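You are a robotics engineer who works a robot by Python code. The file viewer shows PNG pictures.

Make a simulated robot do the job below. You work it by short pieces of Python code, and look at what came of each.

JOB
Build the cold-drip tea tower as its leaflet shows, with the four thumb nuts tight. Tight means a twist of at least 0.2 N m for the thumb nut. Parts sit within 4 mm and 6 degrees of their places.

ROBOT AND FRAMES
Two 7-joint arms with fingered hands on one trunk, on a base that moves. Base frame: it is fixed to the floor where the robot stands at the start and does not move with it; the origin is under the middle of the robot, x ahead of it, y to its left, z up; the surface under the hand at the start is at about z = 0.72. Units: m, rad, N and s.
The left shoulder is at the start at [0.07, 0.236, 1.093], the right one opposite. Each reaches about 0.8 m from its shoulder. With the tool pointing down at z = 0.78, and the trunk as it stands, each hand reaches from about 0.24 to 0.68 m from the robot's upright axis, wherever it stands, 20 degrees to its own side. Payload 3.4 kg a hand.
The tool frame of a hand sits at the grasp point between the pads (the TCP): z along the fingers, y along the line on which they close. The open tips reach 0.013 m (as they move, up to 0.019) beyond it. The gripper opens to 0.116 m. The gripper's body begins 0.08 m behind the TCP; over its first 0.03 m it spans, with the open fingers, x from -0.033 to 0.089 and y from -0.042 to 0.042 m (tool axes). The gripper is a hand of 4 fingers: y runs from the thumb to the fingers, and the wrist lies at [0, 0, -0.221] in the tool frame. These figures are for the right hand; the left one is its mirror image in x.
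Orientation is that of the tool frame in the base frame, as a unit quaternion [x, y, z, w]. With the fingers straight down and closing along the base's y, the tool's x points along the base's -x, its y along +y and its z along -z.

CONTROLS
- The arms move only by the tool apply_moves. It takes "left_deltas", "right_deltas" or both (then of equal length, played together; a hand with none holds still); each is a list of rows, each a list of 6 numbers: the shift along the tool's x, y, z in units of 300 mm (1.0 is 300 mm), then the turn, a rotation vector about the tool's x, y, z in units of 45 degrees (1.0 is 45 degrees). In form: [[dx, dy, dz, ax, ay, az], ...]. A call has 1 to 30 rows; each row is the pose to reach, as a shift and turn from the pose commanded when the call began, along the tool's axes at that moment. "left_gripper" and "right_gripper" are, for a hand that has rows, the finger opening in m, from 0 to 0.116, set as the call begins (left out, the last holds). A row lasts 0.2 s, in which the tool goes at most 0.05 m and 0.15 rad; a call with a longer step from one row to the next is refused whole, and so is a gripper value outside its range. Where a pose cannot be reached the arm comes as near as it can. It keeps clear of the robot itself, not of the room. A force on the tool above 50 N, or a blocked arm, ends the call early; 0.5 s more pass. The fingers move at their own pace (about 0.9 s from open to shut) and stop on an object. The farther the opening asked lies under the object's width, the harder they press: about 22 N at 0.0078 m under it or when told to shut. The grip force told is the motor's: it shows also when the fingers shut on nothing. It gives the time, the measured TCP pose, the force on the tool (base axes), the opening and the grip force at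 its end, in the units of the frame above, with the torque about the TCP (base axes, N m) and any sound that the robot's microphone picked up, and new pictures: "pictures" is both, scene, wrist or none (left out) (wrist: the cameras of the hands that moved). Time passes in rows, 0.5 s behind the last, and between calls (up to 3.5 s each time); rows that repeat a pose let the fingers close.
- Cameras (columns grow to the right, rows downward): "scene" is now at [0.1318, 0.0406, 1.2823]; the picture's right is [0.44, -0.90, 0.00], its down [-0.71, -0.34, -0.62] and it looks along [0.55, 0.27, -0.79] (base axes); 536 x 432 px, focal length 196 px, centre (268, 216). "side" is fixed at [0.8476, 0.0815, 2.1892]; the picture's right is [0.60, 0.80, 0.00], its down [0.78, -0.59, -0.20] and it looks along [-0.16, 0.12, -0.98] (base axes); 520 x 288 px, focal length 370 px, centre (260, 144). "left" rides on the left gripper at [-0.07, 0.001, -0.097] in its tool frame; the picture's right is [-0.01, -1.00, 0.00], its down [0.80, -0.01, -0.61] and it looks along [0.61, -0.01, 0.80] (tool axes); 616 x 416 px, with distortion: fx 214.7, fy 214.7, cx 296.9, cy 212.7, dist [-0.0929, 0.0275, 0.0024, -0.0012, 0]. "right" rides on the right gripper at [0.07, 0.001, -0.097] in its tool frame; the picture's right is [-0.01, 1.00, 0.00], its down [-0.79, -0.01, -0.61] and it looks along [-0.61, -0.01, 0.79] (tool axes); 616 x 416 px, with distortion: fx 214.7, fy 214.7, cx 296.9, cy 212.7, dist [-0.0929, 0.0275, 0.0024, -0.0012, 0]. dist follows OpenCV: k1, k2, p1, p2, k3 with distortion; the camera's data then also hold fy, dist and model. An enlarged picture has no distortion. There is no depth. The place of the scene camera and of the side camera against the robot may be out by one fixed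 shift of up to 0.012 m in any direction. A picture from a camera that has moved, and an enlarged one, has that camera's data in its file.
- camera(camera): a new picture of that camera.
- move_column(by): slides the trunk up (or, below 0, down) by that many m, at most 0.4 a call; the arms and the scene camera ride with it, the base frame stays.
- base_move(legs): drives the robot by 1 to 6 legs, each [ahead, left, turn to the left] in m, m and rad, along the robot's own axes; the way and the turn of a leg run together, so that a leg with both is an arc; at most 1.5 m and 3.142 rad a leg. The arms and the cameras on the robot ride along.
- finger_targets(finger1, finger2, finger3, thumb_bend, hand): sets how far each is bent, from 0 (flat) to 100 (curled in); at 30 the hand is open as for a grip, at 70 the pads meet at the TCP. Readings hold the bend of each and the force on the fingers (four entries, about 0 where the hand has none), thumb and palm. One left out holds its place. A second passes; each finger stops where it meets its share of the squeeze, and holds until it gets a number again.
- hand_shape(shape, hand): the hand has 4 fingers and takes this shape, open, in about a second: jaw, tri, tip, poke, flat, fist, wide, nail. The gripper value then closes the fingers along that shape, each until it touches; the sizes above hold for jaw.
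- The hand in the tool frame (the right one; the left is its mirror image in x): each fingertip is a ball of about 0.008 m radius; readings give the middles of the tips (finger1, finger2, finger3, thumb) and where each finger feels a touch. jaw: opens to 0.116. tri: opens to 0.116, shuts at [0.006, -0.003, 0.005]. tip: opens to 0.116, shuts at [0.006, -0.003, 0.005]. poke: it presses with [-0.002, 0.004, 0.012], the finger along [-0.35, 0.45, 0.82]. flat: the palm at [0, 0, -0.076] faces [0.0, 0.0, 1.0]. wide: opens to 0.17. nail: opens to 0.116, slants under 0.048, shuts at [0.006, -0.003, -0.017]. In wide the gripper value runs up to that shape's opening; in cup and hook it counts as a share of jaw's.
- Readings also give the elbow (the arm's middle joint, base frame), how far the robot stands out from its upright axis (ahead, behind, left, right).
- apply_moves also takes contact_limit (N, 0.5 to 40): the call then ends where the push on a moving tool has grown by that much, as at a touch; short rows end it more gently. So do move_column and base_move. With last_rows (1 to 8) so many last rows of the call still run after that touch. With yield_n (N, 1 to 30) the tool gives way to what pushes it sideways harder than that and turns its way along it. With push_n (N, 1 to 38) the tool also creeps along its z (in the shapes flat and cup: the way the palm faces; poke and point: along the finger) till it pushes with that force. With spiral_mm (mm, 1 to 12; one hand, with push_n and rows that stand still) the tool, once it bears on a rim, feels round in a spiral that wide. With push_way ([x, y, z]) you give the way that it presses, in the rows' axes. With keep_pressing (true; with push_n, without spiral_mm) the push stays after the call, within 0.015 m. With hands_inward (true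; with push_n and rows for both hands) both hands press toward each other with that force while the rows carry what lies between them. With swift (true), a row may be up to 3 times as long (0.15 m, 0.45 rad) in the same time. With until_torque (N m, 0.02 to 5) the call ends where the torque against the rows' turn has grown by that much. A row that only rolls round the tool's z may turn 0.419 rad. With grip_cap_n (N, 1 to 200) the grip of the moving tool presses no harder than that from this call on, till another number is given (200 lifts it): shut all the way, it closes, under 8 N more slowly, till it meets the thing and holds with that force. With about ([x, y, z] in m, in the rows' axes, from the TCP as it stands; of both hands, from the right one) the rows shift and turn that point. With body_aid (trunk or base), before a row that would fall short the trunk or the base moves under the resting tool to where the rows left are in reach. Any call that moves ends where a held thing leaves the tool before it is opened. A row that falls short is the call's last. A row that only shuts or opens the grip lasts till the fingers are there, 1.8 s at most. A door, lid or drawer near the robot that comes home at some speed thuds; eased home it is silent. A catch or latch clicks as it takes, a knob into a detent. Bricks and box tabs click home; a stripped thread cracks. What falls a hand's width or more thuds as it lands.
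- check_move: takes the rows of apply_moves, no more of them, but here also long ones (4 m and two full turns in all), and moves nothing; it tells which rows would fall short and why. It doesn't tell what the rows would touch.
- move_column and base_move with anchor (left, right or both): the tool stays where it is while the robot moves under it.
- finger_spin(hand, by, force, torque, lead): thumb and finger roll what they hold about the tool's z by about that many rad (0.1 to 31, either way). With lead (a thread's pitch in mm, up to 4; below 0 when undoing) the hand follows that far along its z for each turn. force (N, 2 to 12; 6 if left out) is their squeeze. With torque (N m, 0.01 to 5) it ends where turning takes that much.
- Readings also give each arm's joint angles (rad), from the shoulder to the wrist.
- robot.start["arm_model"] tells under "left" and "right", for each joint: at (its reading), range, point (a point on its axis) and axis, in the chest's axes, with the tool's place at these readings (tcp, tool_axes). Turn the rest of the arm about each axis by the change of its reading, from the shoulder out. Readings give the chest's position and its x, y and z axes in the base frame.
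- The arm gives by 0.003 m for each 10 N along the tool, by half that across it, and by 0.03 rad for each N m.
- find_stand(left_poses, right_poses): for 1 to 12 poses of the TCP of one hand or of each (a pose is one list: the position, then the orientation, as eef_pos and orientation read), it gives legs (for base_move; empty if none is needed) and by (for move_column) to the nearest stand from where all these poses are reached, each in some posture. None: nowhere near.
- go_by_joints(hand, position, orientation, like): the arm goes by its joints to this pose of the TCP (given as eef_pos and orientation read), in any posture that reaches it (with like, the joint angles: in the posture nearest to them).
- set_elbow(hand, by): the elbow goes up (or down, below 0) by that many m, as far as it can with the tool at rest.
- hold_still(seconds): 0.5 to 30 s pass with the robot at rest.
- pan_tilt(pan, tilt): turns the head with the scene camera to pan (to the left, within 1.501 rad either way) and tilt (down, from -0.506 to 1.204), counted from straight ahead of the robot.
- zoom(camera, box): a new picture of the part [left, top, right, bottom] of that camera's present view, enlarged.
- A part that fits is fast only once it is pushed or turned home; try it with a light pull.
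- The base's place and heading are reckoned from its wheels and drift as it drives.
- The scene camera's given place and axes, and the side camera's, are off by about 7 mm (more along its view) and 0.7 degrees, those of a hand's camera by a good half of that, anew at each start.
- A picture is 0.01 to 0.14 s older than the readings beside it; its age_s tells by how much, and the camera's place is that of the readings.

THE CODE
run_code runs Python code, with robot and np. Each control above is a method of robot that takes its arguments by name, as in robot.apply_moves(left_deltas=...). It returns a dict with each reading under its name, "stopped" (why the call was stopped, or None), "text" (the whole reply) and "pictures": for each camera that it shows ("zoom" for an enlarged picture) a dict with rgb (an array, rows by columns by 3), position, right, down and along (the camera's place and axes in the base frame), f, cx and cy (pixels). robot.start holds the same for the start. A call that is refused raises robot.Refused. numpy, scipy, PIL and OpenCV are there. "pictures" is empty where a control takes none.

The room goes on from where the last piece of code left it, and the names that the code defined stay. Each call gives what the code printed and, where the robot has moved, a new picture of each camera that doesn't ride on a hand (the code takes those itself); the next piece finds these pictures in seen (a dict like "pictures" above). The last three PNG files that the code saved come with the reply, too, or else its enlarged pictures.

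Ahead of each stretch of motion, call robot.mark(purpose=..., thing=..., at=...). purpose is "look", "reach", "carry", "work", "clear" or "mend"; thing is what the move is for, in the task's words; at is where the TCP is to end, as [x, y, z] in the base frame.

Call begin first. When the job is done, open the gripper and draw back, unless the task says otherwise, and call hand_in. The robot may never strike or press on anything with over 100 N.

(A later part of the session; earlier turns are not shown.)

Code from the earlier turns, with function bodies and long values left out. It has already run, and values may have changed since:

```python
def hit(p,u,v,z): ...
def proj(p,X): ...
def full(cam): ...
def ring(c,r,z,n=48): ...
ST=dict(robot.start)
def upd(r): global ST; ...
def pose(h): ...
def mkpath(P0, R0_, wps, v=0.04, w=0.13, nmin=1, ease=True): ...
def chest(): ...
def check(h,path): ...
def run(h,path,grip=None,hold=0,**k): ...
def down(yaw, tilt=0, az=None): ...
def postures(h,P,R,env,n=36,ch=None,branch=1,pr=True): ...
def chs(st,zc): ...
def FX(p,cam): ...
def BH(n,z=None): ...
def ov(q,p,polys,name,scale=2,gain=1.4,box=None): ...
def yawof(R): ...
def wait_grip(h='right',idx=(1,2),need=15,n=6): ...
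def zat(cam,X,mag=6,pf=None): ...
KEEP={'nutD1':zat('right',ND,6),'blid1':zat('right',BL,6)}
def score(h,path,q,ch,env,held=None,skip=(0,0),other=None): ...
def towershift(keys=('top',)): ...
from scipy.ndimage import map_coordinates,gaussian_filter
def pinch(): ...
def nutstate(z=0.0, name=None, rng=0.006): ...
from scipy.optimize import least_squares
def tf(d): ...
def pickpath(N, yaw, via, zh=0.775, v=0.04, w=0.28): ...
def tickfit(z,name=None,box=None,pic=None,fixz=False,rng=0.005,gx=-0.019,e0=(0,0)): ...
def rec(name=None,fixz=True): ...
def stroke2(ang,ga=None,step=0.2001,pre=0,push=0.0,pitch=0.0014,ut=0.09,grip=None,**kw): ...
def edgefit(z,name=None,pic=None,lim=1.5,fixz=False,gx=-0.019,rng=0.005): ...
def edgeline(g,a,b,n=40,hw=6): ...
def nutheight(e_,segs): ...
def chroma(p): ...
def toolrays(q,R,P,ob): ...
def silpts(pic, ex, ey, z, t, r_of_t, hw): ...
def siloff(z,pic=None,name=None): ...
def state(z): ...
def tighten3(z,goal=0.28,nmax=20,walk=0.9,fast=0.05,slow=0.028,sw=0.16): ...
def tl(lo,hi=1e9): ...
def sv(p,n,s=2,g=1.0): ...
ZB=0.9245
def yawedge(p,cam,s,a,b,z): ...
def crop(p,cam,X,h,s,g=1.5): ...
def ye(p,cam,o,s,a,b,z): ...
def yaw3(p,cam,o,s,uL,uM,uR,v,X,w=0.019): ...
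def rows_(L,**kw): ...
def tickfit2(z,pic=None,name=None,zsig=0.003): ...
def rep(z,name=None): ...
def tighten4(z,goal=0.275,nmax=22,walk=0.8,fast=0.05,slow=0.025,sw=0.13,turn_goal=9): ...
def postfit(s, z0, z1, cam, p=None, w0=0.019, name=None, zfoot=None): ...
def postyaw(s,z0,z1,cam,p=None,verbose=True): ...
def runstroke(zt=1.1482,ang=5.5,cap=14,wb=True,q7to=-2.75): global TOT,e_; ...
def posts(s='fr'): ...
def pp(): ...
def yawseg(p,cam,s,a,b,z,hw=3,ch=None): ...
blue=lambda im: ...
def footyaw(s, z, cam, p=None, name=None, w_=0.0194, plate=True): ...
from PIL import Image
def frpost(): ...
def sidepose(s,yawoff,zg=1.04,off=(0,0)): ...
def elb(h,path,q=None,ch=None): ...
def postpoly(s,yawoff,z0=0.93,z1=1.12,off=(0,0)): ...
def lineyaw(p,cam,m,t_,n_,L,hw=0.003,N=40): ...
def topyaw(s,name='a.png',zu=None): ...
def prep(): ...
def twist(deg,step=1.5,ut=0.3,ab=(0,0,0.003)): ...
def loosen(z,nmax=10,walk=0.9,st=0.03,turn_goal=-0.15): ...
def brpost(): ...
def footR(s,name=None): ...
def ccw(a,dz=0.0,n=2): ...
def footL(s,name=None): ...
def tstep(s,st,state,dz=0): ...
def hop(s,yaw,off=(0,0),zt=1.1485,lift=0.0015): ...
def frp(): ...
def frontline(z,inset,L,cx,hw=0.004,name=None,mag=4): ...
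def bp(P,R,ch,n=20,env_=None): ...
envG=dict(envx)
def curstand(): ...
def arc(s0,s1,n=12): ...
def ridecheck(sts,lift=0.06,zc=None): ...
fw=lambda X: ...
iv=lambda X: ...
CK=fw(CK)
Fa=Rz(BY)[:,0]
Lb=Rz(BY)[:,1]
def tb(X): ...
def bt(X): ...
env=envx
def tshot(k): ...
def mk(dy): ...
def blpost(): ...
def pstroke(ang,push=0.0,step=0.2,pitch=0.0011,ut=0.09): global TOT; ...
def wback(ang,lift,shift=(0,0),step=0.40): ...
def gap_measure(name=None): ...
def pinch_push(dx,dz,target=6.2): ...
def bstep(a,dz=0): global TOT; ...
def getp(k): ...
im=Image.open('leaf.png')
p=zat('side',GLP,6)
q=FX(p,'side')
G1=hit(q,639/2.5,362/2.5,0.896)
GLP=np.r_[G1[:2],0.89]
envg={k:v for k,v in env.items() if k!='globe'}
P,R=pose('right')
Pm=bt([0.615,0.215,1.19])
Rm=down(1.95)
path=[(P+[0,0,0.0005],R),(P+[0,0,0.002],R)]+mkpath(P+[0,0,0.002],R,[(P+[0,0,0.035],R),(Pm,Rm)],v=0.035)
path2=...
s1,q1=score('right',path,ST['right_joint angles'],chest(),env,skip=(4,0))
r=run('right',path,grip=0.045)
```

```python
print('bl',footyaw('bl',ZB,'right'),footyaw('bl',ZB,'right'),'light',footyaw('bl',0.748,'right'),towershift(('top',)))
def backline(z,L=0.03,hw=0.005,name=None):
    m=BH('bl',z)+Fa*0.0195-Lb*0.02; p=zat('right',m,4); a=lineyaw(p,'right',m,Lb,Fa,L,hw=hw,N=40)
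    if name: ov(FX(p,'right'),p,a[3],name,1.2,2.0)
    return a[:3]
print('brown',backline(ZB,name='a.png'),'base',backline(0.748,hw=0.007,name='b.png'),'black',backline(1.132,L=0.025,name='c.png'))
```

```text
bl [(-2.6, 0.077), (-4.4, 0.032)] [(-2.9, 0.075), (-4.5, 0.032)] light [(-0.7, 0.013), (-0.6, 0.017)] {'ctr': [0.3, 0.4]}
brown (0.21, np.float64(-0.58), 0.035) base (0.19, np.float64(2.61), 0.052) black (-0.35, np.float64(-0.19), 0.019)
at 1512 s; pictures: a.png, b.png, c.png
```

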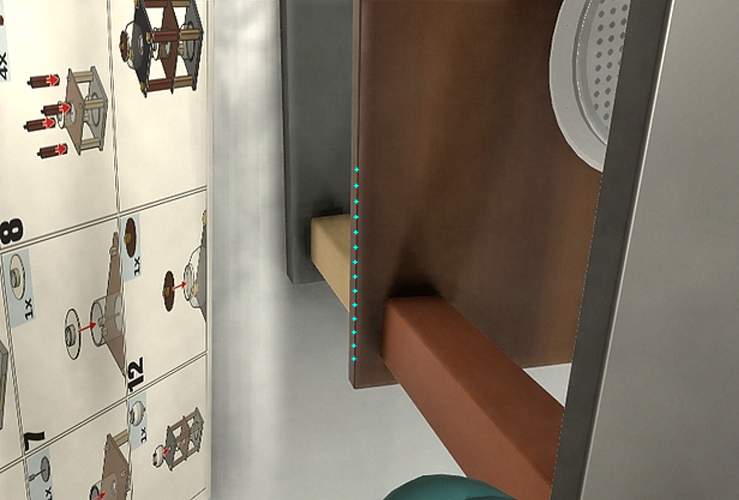

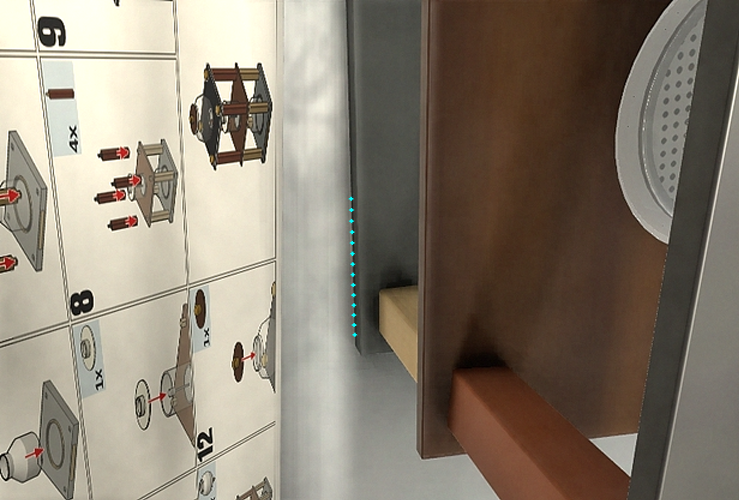

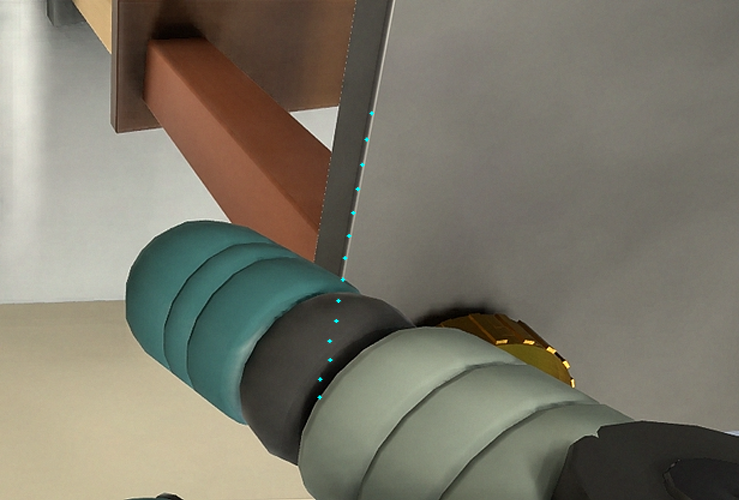

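```python
P,R=pose('right')
for via in ([[0.78,0.10,1.14],[0.86,-0.12,1.0],[0.85,-0.27,0.975]],[[0.80,0.12,1.12],[0.87,-0.05,0.97],[0.86,-0.22,0.96]]):
    path2=mkpath(P,R,[(bt(via[0]),down(1.6)),(bt(via[1]),down(1.0)),(bt(via[2]),down(0.55)),(np.r_[GLP[:2],0.955],down(0.40))])
    print(score('right',path2,ST['right_joint angles'],chest(),env),check('right',path2)); elb('right',path2[::2]+[(GLP,down(0.4))])
```

```text
({'arm': 0.033, 'hand': 0.024, 'mar': 0.142, 'self': 0.139, 'err': 0.0}, array([ 1.3421,  2.424 , -2.1886,  1.3696, -1.1646,  0.8793,  1.5747])) every row is in reach
[0.636 0.208 1.187] [ 1.3   1.36 -1.03  2.12 -1.47  1.83  2.08] E [ 0.74 -0.07  1.33] clr 0.157 backwall
[0.7   0.169 1.173] [ 1.25  1.6  -1.05  2.09 -1.46  1.73  1.94] E [ 0.73 -0.13  1.34] clr 0.160 nuts
[0.757 0.123 1.152] [ 1.2   1.8  -1.13  2.04 -1.46  1.61  1.83] E [ 0.71 -0.18  1.36] clr 0.138 backwall
[0.803 0.071 1.121] [ 1.17  1.95 -1.25  1.97 -1.46  1.46  1.77] E [ 0.69 -0.21  1.37] clr 0.092 backwall
[0.831 0.015 1.078] [ 1.14  2.06 -1.42  1.91 -1.46  1.29  1.74] E [ 0.67 -0.23  1.38] clr 0.064 backwall
[ 0.849 -0.045  1.036] [ 1.13  2.13 -1.6   1.84 -1.44  1.12  1.72] E [ 0.66 -0.25  1.39] clr 0.046 backwall
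[ 0.859 -0.113  1.002] [ 1.15  2.19 -1.78  1.74 -1.39  0.99  1.68] E [ 0.65 -0.26  1.39] clr 0.036 backwall
[ 0.862 -0.187  0.988] [ 1.18  2.27 -1.91  1.63 -1.31  0.93  1.66] E [ 0.63 -0.28  1.38] clr 0.033 backwall
[ 0.852 -0.262  0.977] [ 1.24  2.35 -2.04  1.51 -1.23  0.9   1.64] E [ 0.61 -0.29  1.38] clr 0.043 backwall
[ 0.833 -0.323  0.959] [ 1.32  2.41 -2.16  1.4  -1.18  0.88  1.59] E [ 0.59 -0.3   1.36] clr 0.048 rightwall
[ 0.828 -0.335  0.89 ] [ 1.56  2.34 -2.41  1.2  -1.18  0.8   1.54] E [ 0.6  -0.3   1.31] clr 0.036 rightwall
({'arm': 0.022, 'hand': 0.014, 'mar': 0.176, 'self': 0.145, 'err': 0.0}, array([ 1.2276,  2.3618, -2.2288,  1.3696, -0.9983,  0.7955,  1.5147])) every row is in reach
[0.637 0.208 1.186] [ 1.3   1.36 -1.03  2.12 -1.47  1.83  2.07] E [ 0.74 -0.07  1.33] clr 0.157 backwall
[0.704 0.176 1.168] [ 1.24  1.57 -1.06  2.06 -1.48  1.73  1.93] E [ 0.73 -0.12  1.34] clr 0.160 nuts
[0.766 0.141 1.141] [ 1.18  1.72 -1.13  1.96 -1.5   1.6   1.81] E [ 0.72 -0.16  1.35] clr 0.128 backwall
[0.819 0.103 1.101] [ 1.12  1.81 -1.24  1.84 -1.5   1.44  1.77] E [ 0.71 -0.18  1.36] clr 0.076 backwall
[0.846 0.057 1.046] [ 1.06  1.88 -1.4   1.77 -1.48  1.23  1.8 ] E [ 0.7  -0.19  1.37] clr 0.049 backwall
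[0.861 0.002 0.994] [ 1.02  1.92 -1.57  1.71 -1.44  1.03  1.82] E [ 0.7  -0.2   1.37] clr 0.034 backwall
[ 0.872 -0.068  0.968] [ 1.    1.99 -1.73  1.64 -1.34  0.88  1.83] E [ 0.68 -0.22  1.38] clr 0.023 backwall
[ 0.871 -0.144  0.963] [ 1.02  2.11 -1.88  1.6  -1.22  0.81  1.8 ] E [ 0.66 -0.24  1.39] clr 0.024 backwall
[ 0.86 -0.22  0.96] [ 1.08  2.21 -2.02  1.54 -1.11  0.77  1.74] E [ 0.64 -0.26  1.39] clr 0.035 backwall
[ 0.842 -0.295  0.957] [ 1.17  2.31 -2.16  1.44 -1.04  0.78  1.6 ] E [ 0.62 -0.28  1.38] clr 0.053 backwall
[ 0.828 -0.335  0.955] [ 1.23  2.36 -2.23  1.37 -1.    0.8   1.52] E [ 0.6  -0.3   1.38] clr 0.036 rightwall
[ 0.828 -0.335  0.89 ] [ 1.47  2.26 -2.47  1.2  -1.    0.73  1.48] E [ 0.62 -0.29  1.33] clr 0.036 rightwall
at 1512 s; pictures: scene, side
```

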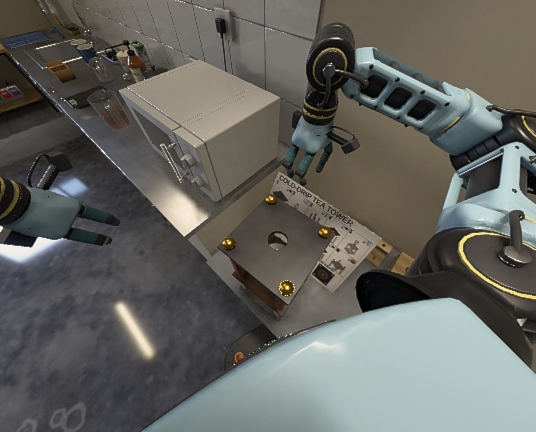

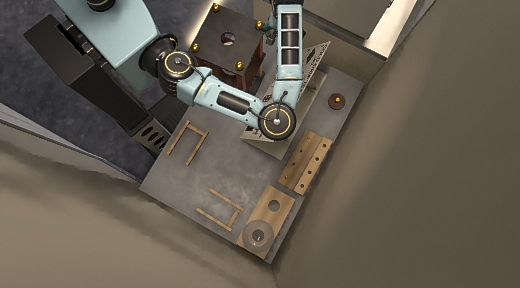

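```python
upd(robot.hand_shape(shape='jaw',hand='right')); P,R=pose('right')
path2=mkpath(P,R,[(bt([0.775,0.10,1.14]),down(1.6)),(bt([0.848,-0.12,1.0]),down(1.0)),(bt([0.843,-0.27,0.975]),down(0.55)),(np.r_[GLP[:2],0.95],down(0.40))])
print(score('right',path2,ST['right_joint angles'],chest(),env))
r=run('right',path2,grip=0.072); P,R=pose('right'); print(r['stopped'],P-path2[-1][0],np.round(ST['right_joint angles'],2),tb(np.array(ST['right_elbow'])),ST['right_fingertips'],ST['chest position'])
p=zat('right',np.r_[GLP[:2],0.87],2.2); KEEP['glH']=(P,R,p); ov(FX(p,'right'),p,[ring(GLP,0.0327,0.896,40),ring(GLP,0.0565,0.835,40),ring(GLP,0.0225,0.781,40)],'a.png',2,1.4); sv(p,'b.png',2,1.6)
sv(zat('side',GLP,4),'c.png',2,1.3)
```

```text
({'arm': 0.036, 'hand': 0.032, 'mar': 0.142, 'self': 0.139, 'err': 0.0}, array([ 1.3679,  2.4235, -2.1991,  1.3599, -1.1836,  0.8814,  1.5788]))
None [ 0.0017 -0.0033 -0.003 ] [ 1.37  2.42 -2.22  1.36 -1.17  0.87  1.57] [ 0.5868 -0.3093  1.3582] [[0.0181, 0.0433, 0.005], [-0.0202, 0.0435, 0.005], [-0.0184, -0.0437, 0.0052], [0.0188, -0.0439, 0.0054]] [0.2141, 0.0353, 1.3362]
at 1518 s; pictures: scene, side, a.png, b.png, c.png
```

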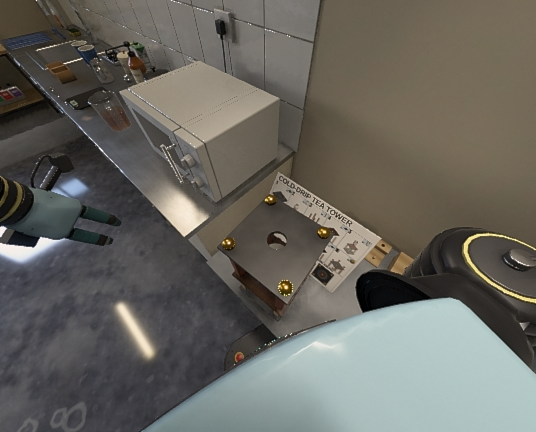

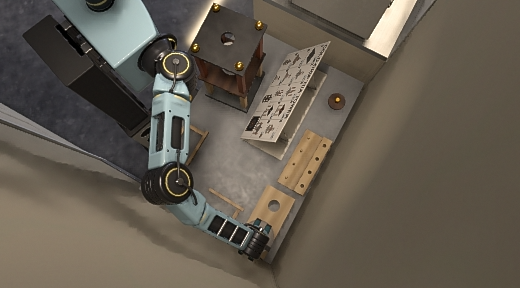

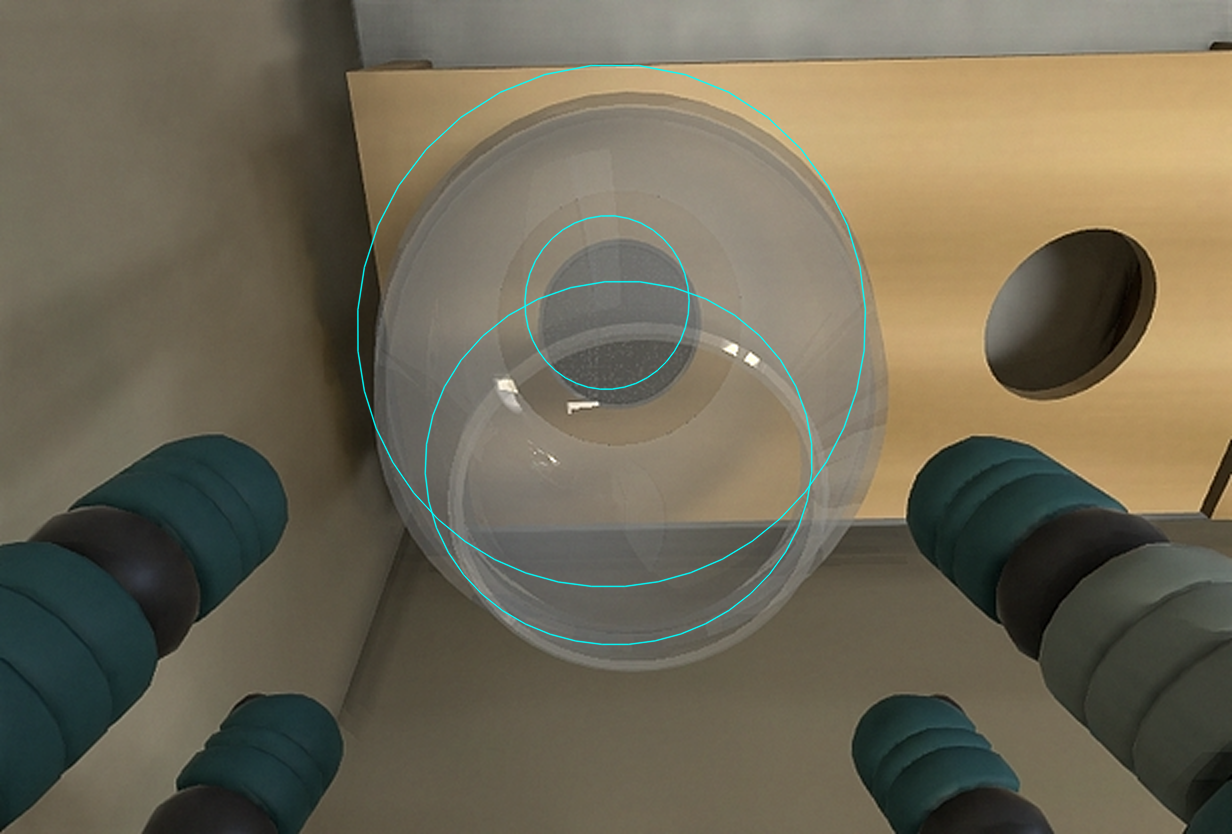

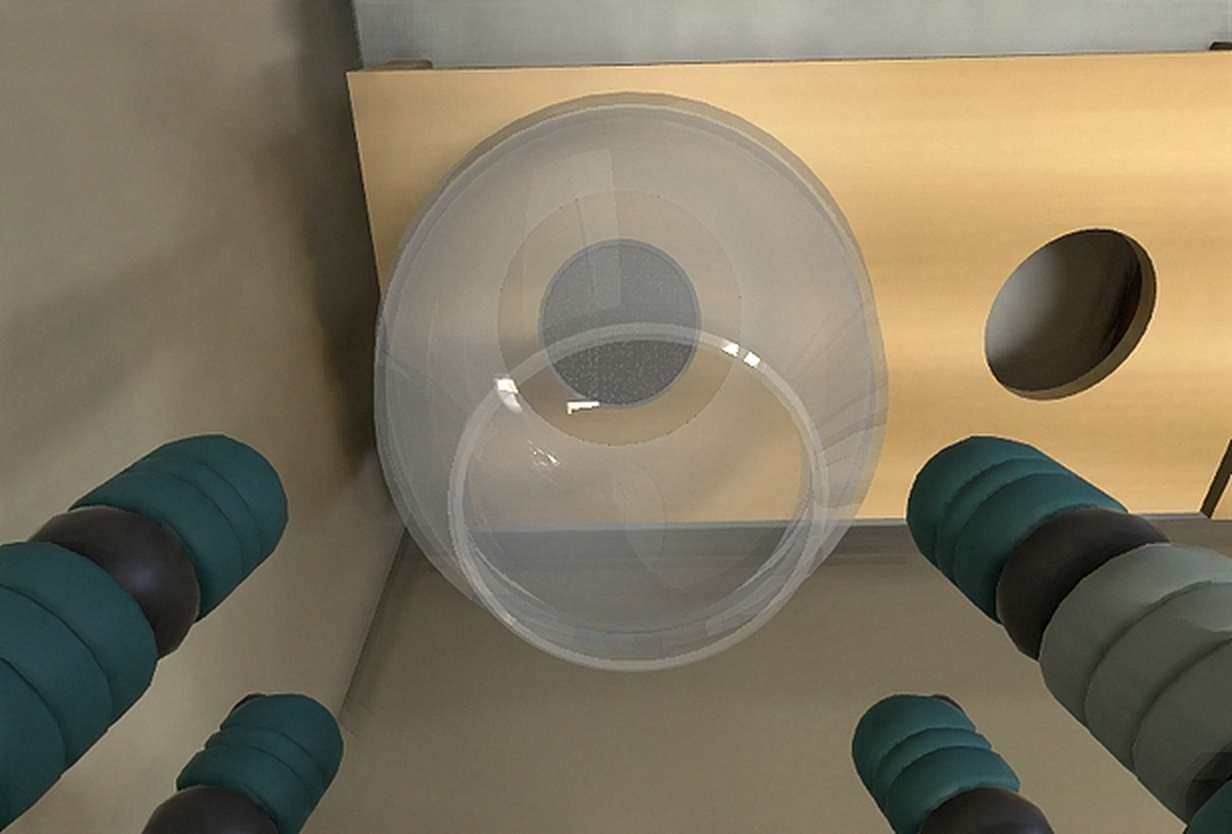

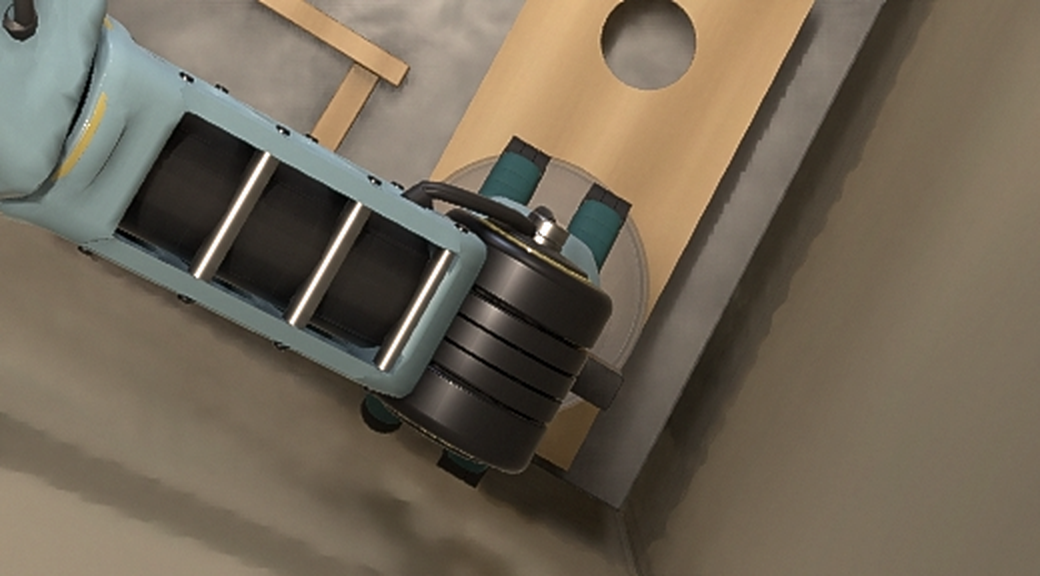

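```python
def circfit(p,cam,C,r,z,hw=0.002,fitz=True,fitr=False,arcs=None,name=None,sign=0,n=90):
    q=FX(p,cam); im=np.asarray(p['rgb']).astype(float); G=[gaussian_filter(np.log(im[...,k]+10),0.8) for k in range(3)]; v=np.array([C[0],C[1],z,r]); t=np.linspace(0,2*np.pi,n,endpoint=False) if arcs is None else np.concatenate([np.linspace(a,b,int(n*(b-a)/6.28)+2) for a,b in arcs])
    for h_ in (hw,hw*0.5,min(hw*0.3,0.0006)):
        rs=np.linspace(-h_,h_,31); ob=[]
        for a in t:
            uv=proj(q,np.c_[v[0]+(v[3]+rs)*np.cos(a),v[1]+(v[3]+rs)*np.sin(a),np.full(31,v[2])])-0.5
            if uv.min()<2 or uv[:,0].max()>im.shape[1]-3 or uv[:,1].max()>im.shape[0]-3: continue
            gs=np.array([np.gradient(map_coordinates(g,uv[:,::-1].T,order=1)) for g in G]); gr=np.linalg.norm(gs,axis=0) if sign==0 else sign*gs.sum(0); k=gr.argmax()
            if 0<k<30: ob.append(uv[k]+0.5)
        ob=np.array(ob); dirs=(ob[:,0:1]-q['cx'])/q['f']*np.asarray(q['right'])+(ob[:,1:2]-q['cy'])/q['f']*np.asarray(q['down'])+np.asarray(q['along']); Cc=np.asarray(q['position'])
        def f(v_):
            X=Cc+dirs*((v_[2]-Cc[2])/dirs[:,2:3]); return np.r_[(np.hypot(X[:,0]-v_[0],X[:,1]-v_[1])-v_[3])/0.0001,(v_[2]-z)/(0.01 if fitz else 1e-6),(v_[3]-r)/(0.01 if fitr else 1e-6)]
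        s=least_squares(f,v,x_scale=1e-3,loss='cauchy'); v=s.x
    if name: ov(q,p,[y_[None] for y_ in ring(v[:2],v[3],v[2],40)],name,2,1.5)
    return v.round(4),len(ob),round(float(np.median(np.abs(s.fun[:-2]))*0.1),3)
q=FX(p,'right'); X=np.array([hit(q,a/2,b/2,0.896) for a,b in((447,512),(830,497),(640,323),(636,672))]); c0=least_squares(lambda v:np.hypot(X[:,0]-v[0],X[:,1]-v[1])-v[2],[GLP[0],GLP[1],0.032]).x; print(c0)
print('rim',circfit(p,'right',c0,0.0327,0.896,hw=0.0012,sign=-1,name='a.png'),circfit(p,'right',c0,0.0327,0.896,hw=0.0012,sign=-1,fitz=False,fitr=True))
X=np.array([hit(q,a/2,b/2,0.781) for a,b in((538,322),(701,322),(620,238),(620,407))]); c1=least_squares(lambda v:np.hypot(X[:,0]-v[0],X[:,1]-v[1])-v[2],[GLP[0],GLP[1],0.022]).x; print('boss',c1)
ps=getp('glS'); im=np.asarray(ps['rgb']); print(im.shape); Image.fromarray(np.clip(im[120:320,170:370]*1.6,0,255).astype('uint8')).resize((1000,1000),Image.BICUBIC).save('b.png')
```

```text
[0.8919 0.0354 0.0331]
rim (array([0.8913, 0.0351, 0.8971, 0.0327]), 85, 0.065) (array([0.8918, 0.0354, 0.896 , 0.033 ]), 85, 0.065)
boss [0.891  0.035  0.0226]
(432, 536, 3)
at 1518 s; pictures: a.png, b.png
```

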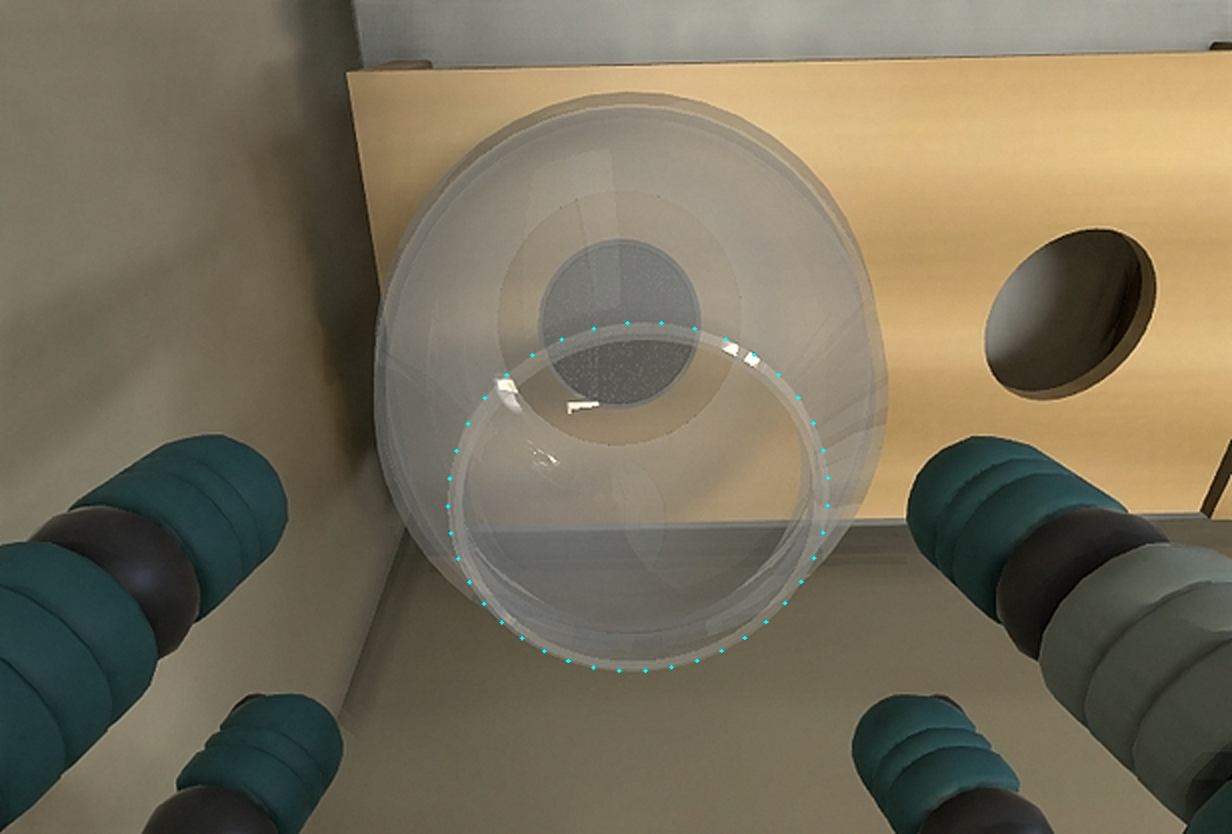

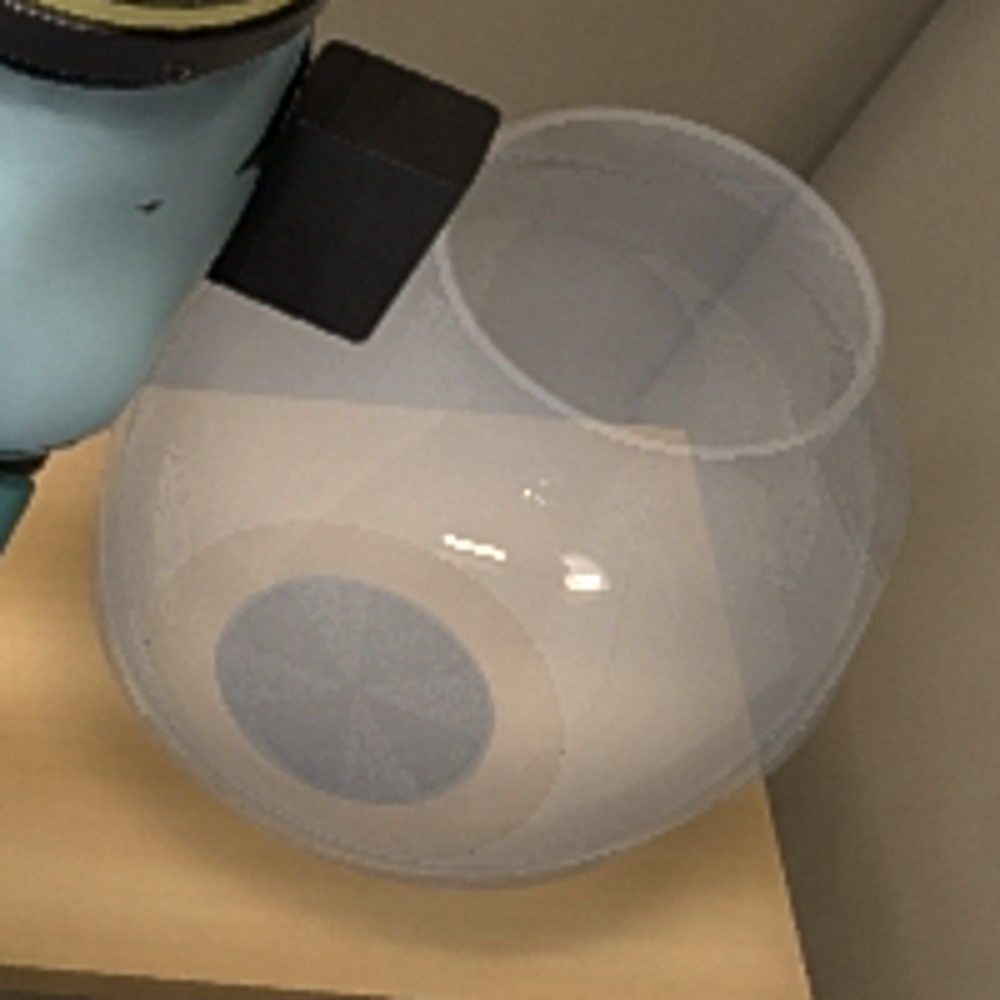

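```python
GC=np.array([0.8915,0.0352,0.8965]); Rg=down(0.40); Pg=np.r_[GC[:2],0.8978]
r=run('right',[(Pg+[0,0,0.035],Rg),(Pg+[0,0,0.018],Rg),(Pg+[0,0,0.007],Rg),(Pg+[0,0,0.001],Rg),(Pg,Rg)]); P,R=pose('right'); print(r['stopped'],P-Pg,R[:,2],ST['right_wrist_force'],ST['right_finger forces'],np.round(ST['right_joint angles'],2))
p=zat('right',GC,2.5); v,n_,m_=circfit(p,'right',GC,0.0328,0.8965,hw=0.003,sign=-1,arcs=[(-1.2+3.54,1.2+3.54),(-0.6+0.4,0.6+0.4)],name='a.png'); print(v,n_,m_,(R.T@(v[:3]-P)*1000).round(1))
```

```text
None [-0.0029  0.0032  0.0001] [ 0.0031 -0.0055 -1.    ] [-0.6, -0.2, 0.2] [0.0, 0.0, 0.0, 0.0, 0.1, 0.0] [ 1.51  2.34 -2.36  1.26 -1.2   0.8   1.59]
[0.8895 0.0369 0.8968 0.0328] 55 0.039 [-0.2 -1.7  1.1]
at 1519 s; pictures: scene, side, a.png
```

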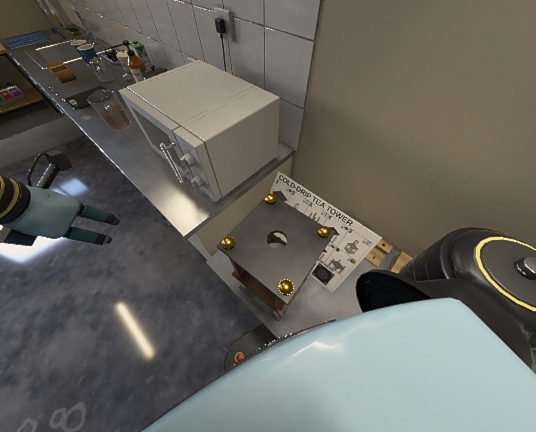

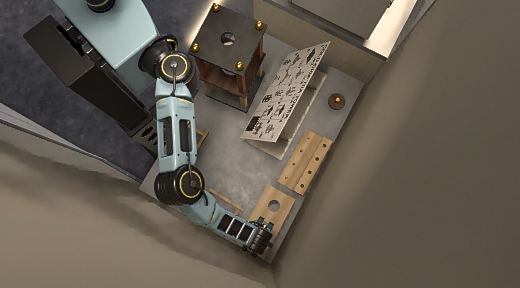

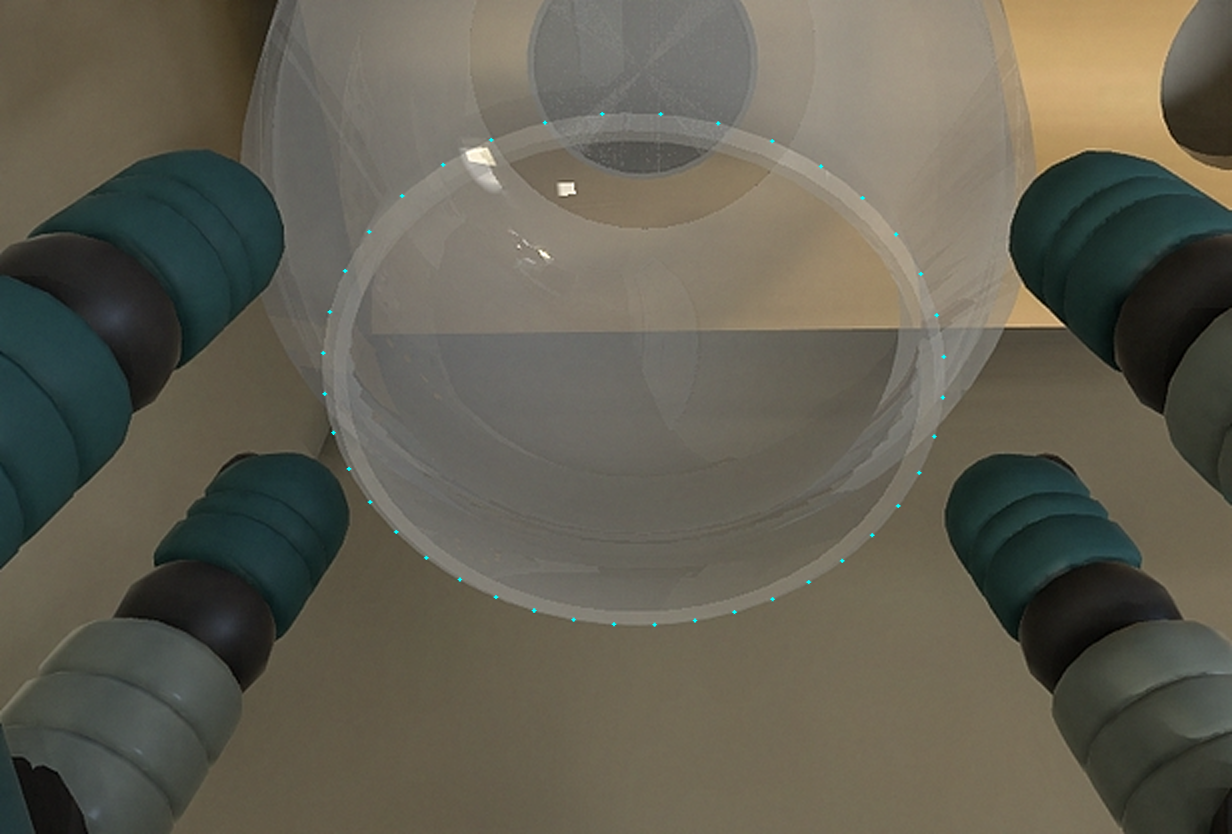

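```python
P,R=pose('right'); T_=P+R@np.array([-0.0008,-0.0016,0.0008])
r=run('right',[(T_,R),(T_,R)]); r=run('right',[pose('right')],grip=0.0,grip_cap_n=18); wait_grip(idx=(0,1,2,3),need=4,n=3); P,R=pose('right')
print(r['stopped'],P,ST['right_wrist_force'],ST['right_finger forces'],ST['right_fingertips'],ST['right_touch'],ST['right_finger_gap'])
p=zat('right',GC,2.5); v,n_,m_=circfit(p,'right',v,0.0328,0.8965,hw=0.002,sign=-1,arcs=[(-0.7+3.54,0.7+3.54),(-0.6+0.4,0.6+0.4),(1.8,2.1),(5.0,5.3)],name='a.png'); print(v,n_,m_,(R.T@(v[:3]-P)*1000).round(1))
```

```text
None [0.8898 0.0349 0.8987] [-0.9, 0.4, 0.0] [16.7, 16.0, 16.1, 0.1, 16.4, 0.0] [[0.0187, 0.0335, 0.0047], [-0.0202, 0.034, 0.0051], [-0.0196, -0.0315, 0.005], [0.0192, -0.032, 0.0038]] [[0.0174, 0.029, 0.0044], [-0.0153, 0.03, 0.0048], [-0.0174, -0.0266, 0.005], [0.0153, -0.0286, 0.0035]] 0.0497
[0.8887 0.0352 0.8984 0.0328] 53 0.062 [0.9 0.7 0.3]
at 1524 s; pictures: scene, side, a.png
```

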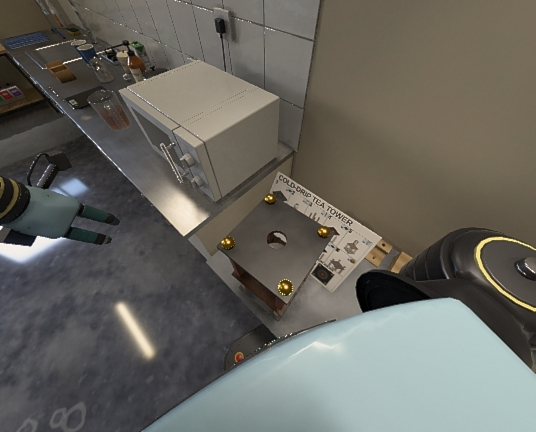

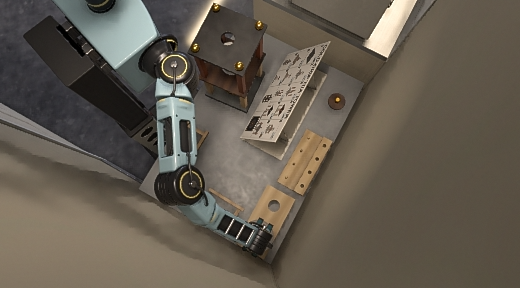

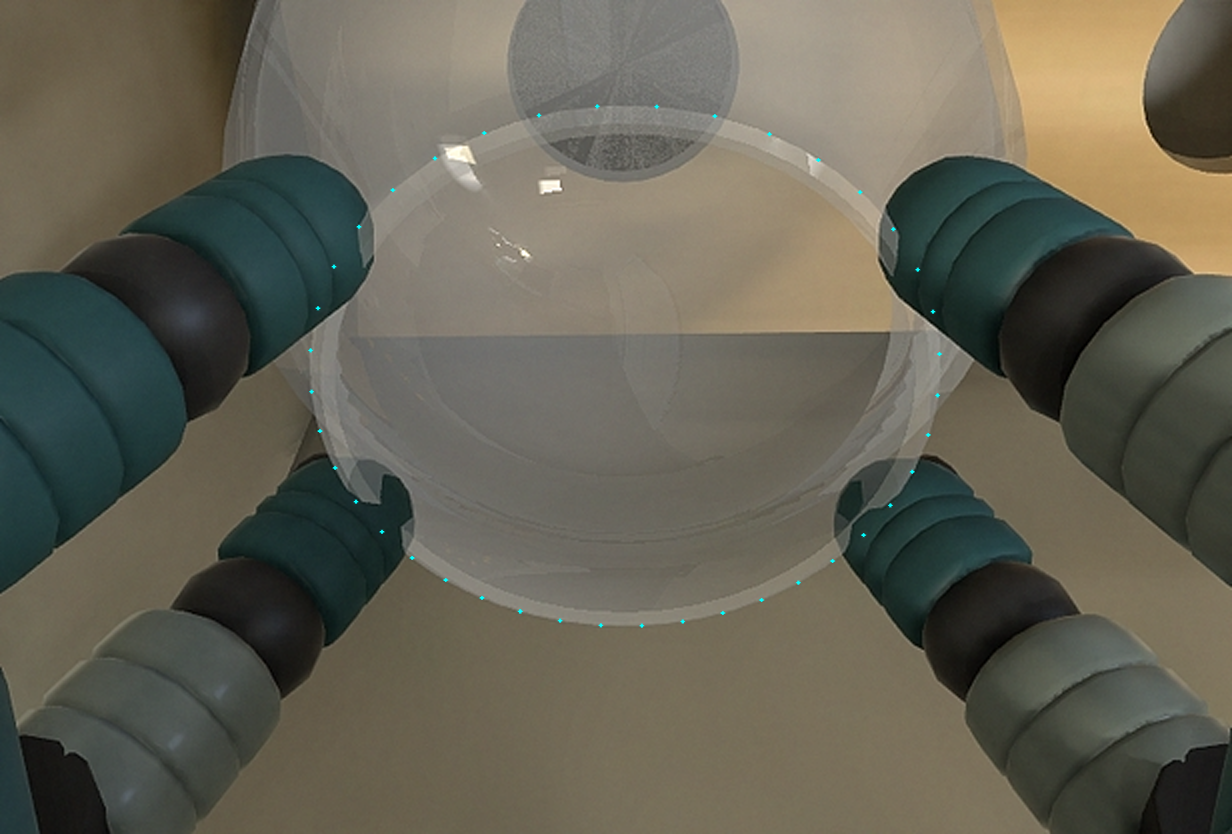

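```python
robot.mark(purpose='carry',thing='glass globe',at=[float(v) for v in np.r_[CK[:2],1.248]])
P,R=pose('right'); r=run('right',[(P+[0,0,0.004],R),(P+[0,0,0.011],R),(P+[0,0,0.02],R)]); print(r['stopped'],ST['right_wrist_force'],ST['right_finger forces'],ST['trunk travel left (down, up)'])
def rimnow(name=None):
    P,R=pose('right'); p=zat('right',P+R@[0,0,0.001],2.5); yw=yawof(R); C=P+R@[0.0009,0.0007,0.0003]
    v,n_,m_=circfit(p,'right',C,0.0328,C[2],hw=0.002,sign=0,arcs=[(yw+np.pi-0.45,yw+np.pi+0.45),(yw-0.45,yw+0.45),(yw+1.4,yw+1.7),(yw-1.7,yw-1.4)],name=name); return (R.T@(v[:3]-P)*1000).round(1),m_
print(rimnow())
if not r['stopped'] and min(np.array(ST['right_finger forces'])[[0,1,2,4]])>10:
    r=upd(robot.move_column(by=round(ST['trunk travel left (down, up)'][1]-0.008,3))); print(r['stopped'],pose('right')[0],ST['chest position'],ST['right_wrist_force'],ST['right_finger forces'],rimnow('a.png'))
sv(full('right'),'b.png',1.6,1.4)
```

```text
None [0.4, 0.0, -3.0] [16.8, 16.1, 16.3, 0.0, 16.5, 0.1] [-0.842, 0.098]
(array([0.9, 0.8, 0.4]), 0.04)
None [0.8909 0.0344 1.0083] [0.2149, 0.0362, 1.4274] [-0.2, -1.2, -3.0] [16.8, 16.2, 16.1, 0.0, 16.4, 0.0] (array([0.9, 0.7, 0.4]), 0.057)
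at 1527 s; pictures: scene, side, a.png, b.png
```

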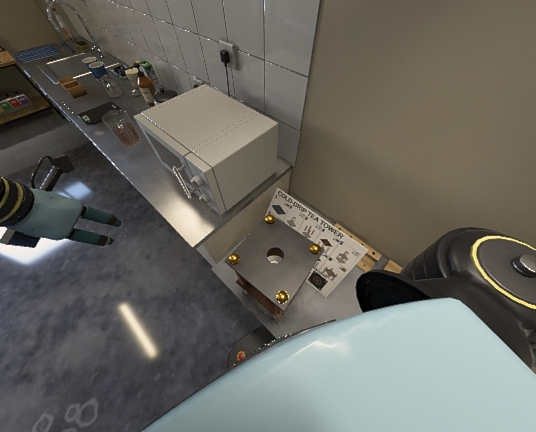

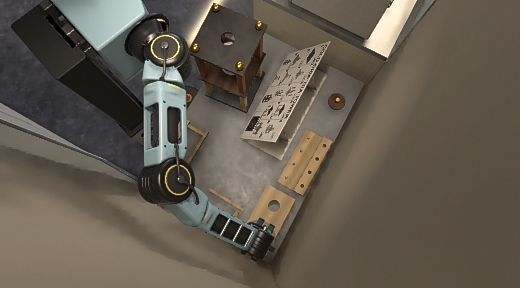

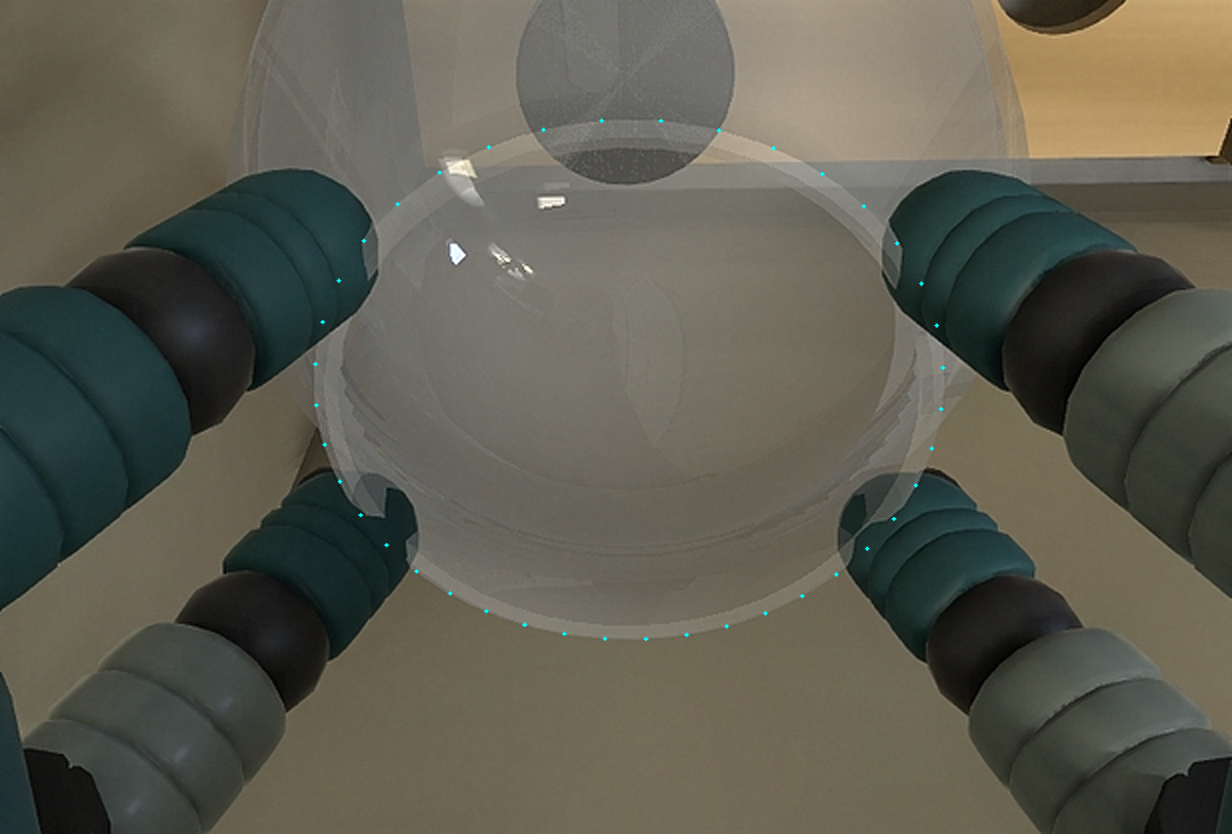

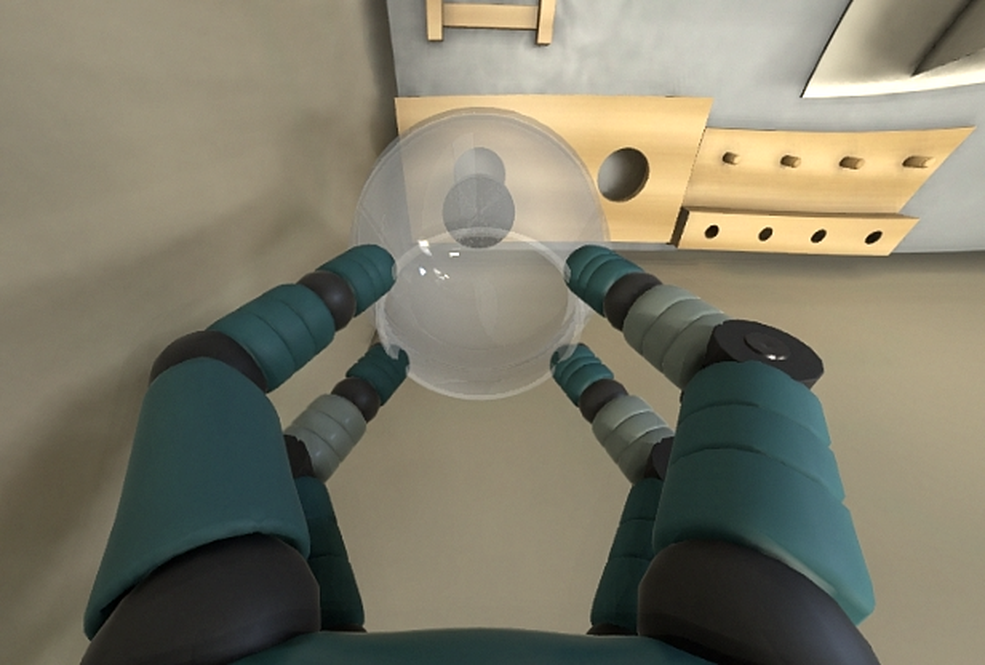

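```python
o,Rb=chest(); st=curstand(); print(st)
for zc in (1.24,1.30,1.36,1.427):
    for z in (1.248,1.32):
        L=postures('right',np.r_[CK[:2],z],down(0.9),envG,n=36,ch=chs(st,zc),pr=False); L=[(min(margin(np.r_[q_[:6],0])*0.25,d_,ds_),q_,d_,ds_,E_) for q_,d_,ds_,E_ in L if q_[4]<0 and q_[0]>0.5]
        if L: b=max(L,key=lambda t:t[0]); print(zc,z,round(b[0],3),b[1].round(2),'clr %.3f self %.3f'%b[2:4],b[4].round(2))
        else: print(zc,z,None)
```

```text
[ 0.2138 -0.056   1.247 ]
1.24 1.248 0.074 [ 2.67  0.91 -1.86  2.17 -0.7   1.71 -2.72] clr 0.097 self 0.140 [ 0.68 -0.04  1.41]
1.24 1.32 0.033 [ 2.73  0.81 -1.8   1.93 -0.6   1.87 -2.77] clr 0.097 self 0.131 [ 0.66 -0.04  1.43]
1.3 1.248 0.046 [ 2.58  0.96 -1.91  2.33 -0.82  1.58 -2.68] clr 0.115 self 0.114 [ 0.69 -0.03  1.45]
1.3 1.32 0.068 [ 2.68  0.89 -1.85  2.13 -0.68  1.74 -2.73] clr 0.115 self 0.139 [ 0.67 -0.04  1.47]
1.36 1.248 0.015 [ 2.9   0.78 -2.4   2.45 -0.79  1.21 -2.82] clr 0.141 self 0.090 [ 0.65 -0.06  1.56]
1.36 1.32 0.053 [ 2.6   0.95 -1.9   2.3  -0.79  1.6  -2.69] clr 0.141 self 0.120 [ 0.69 -0.04  1.51]
1.427 1.248 None
1.427 1.32 0.017 [ 2.73  0.9  -2.22  2.44 -0.88  1.34 -2.72] clr 0.184 self 0.094 [ 0.68 -0.04  1.59]
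at 1527 s; pictures: none, as the robot has not moved
```

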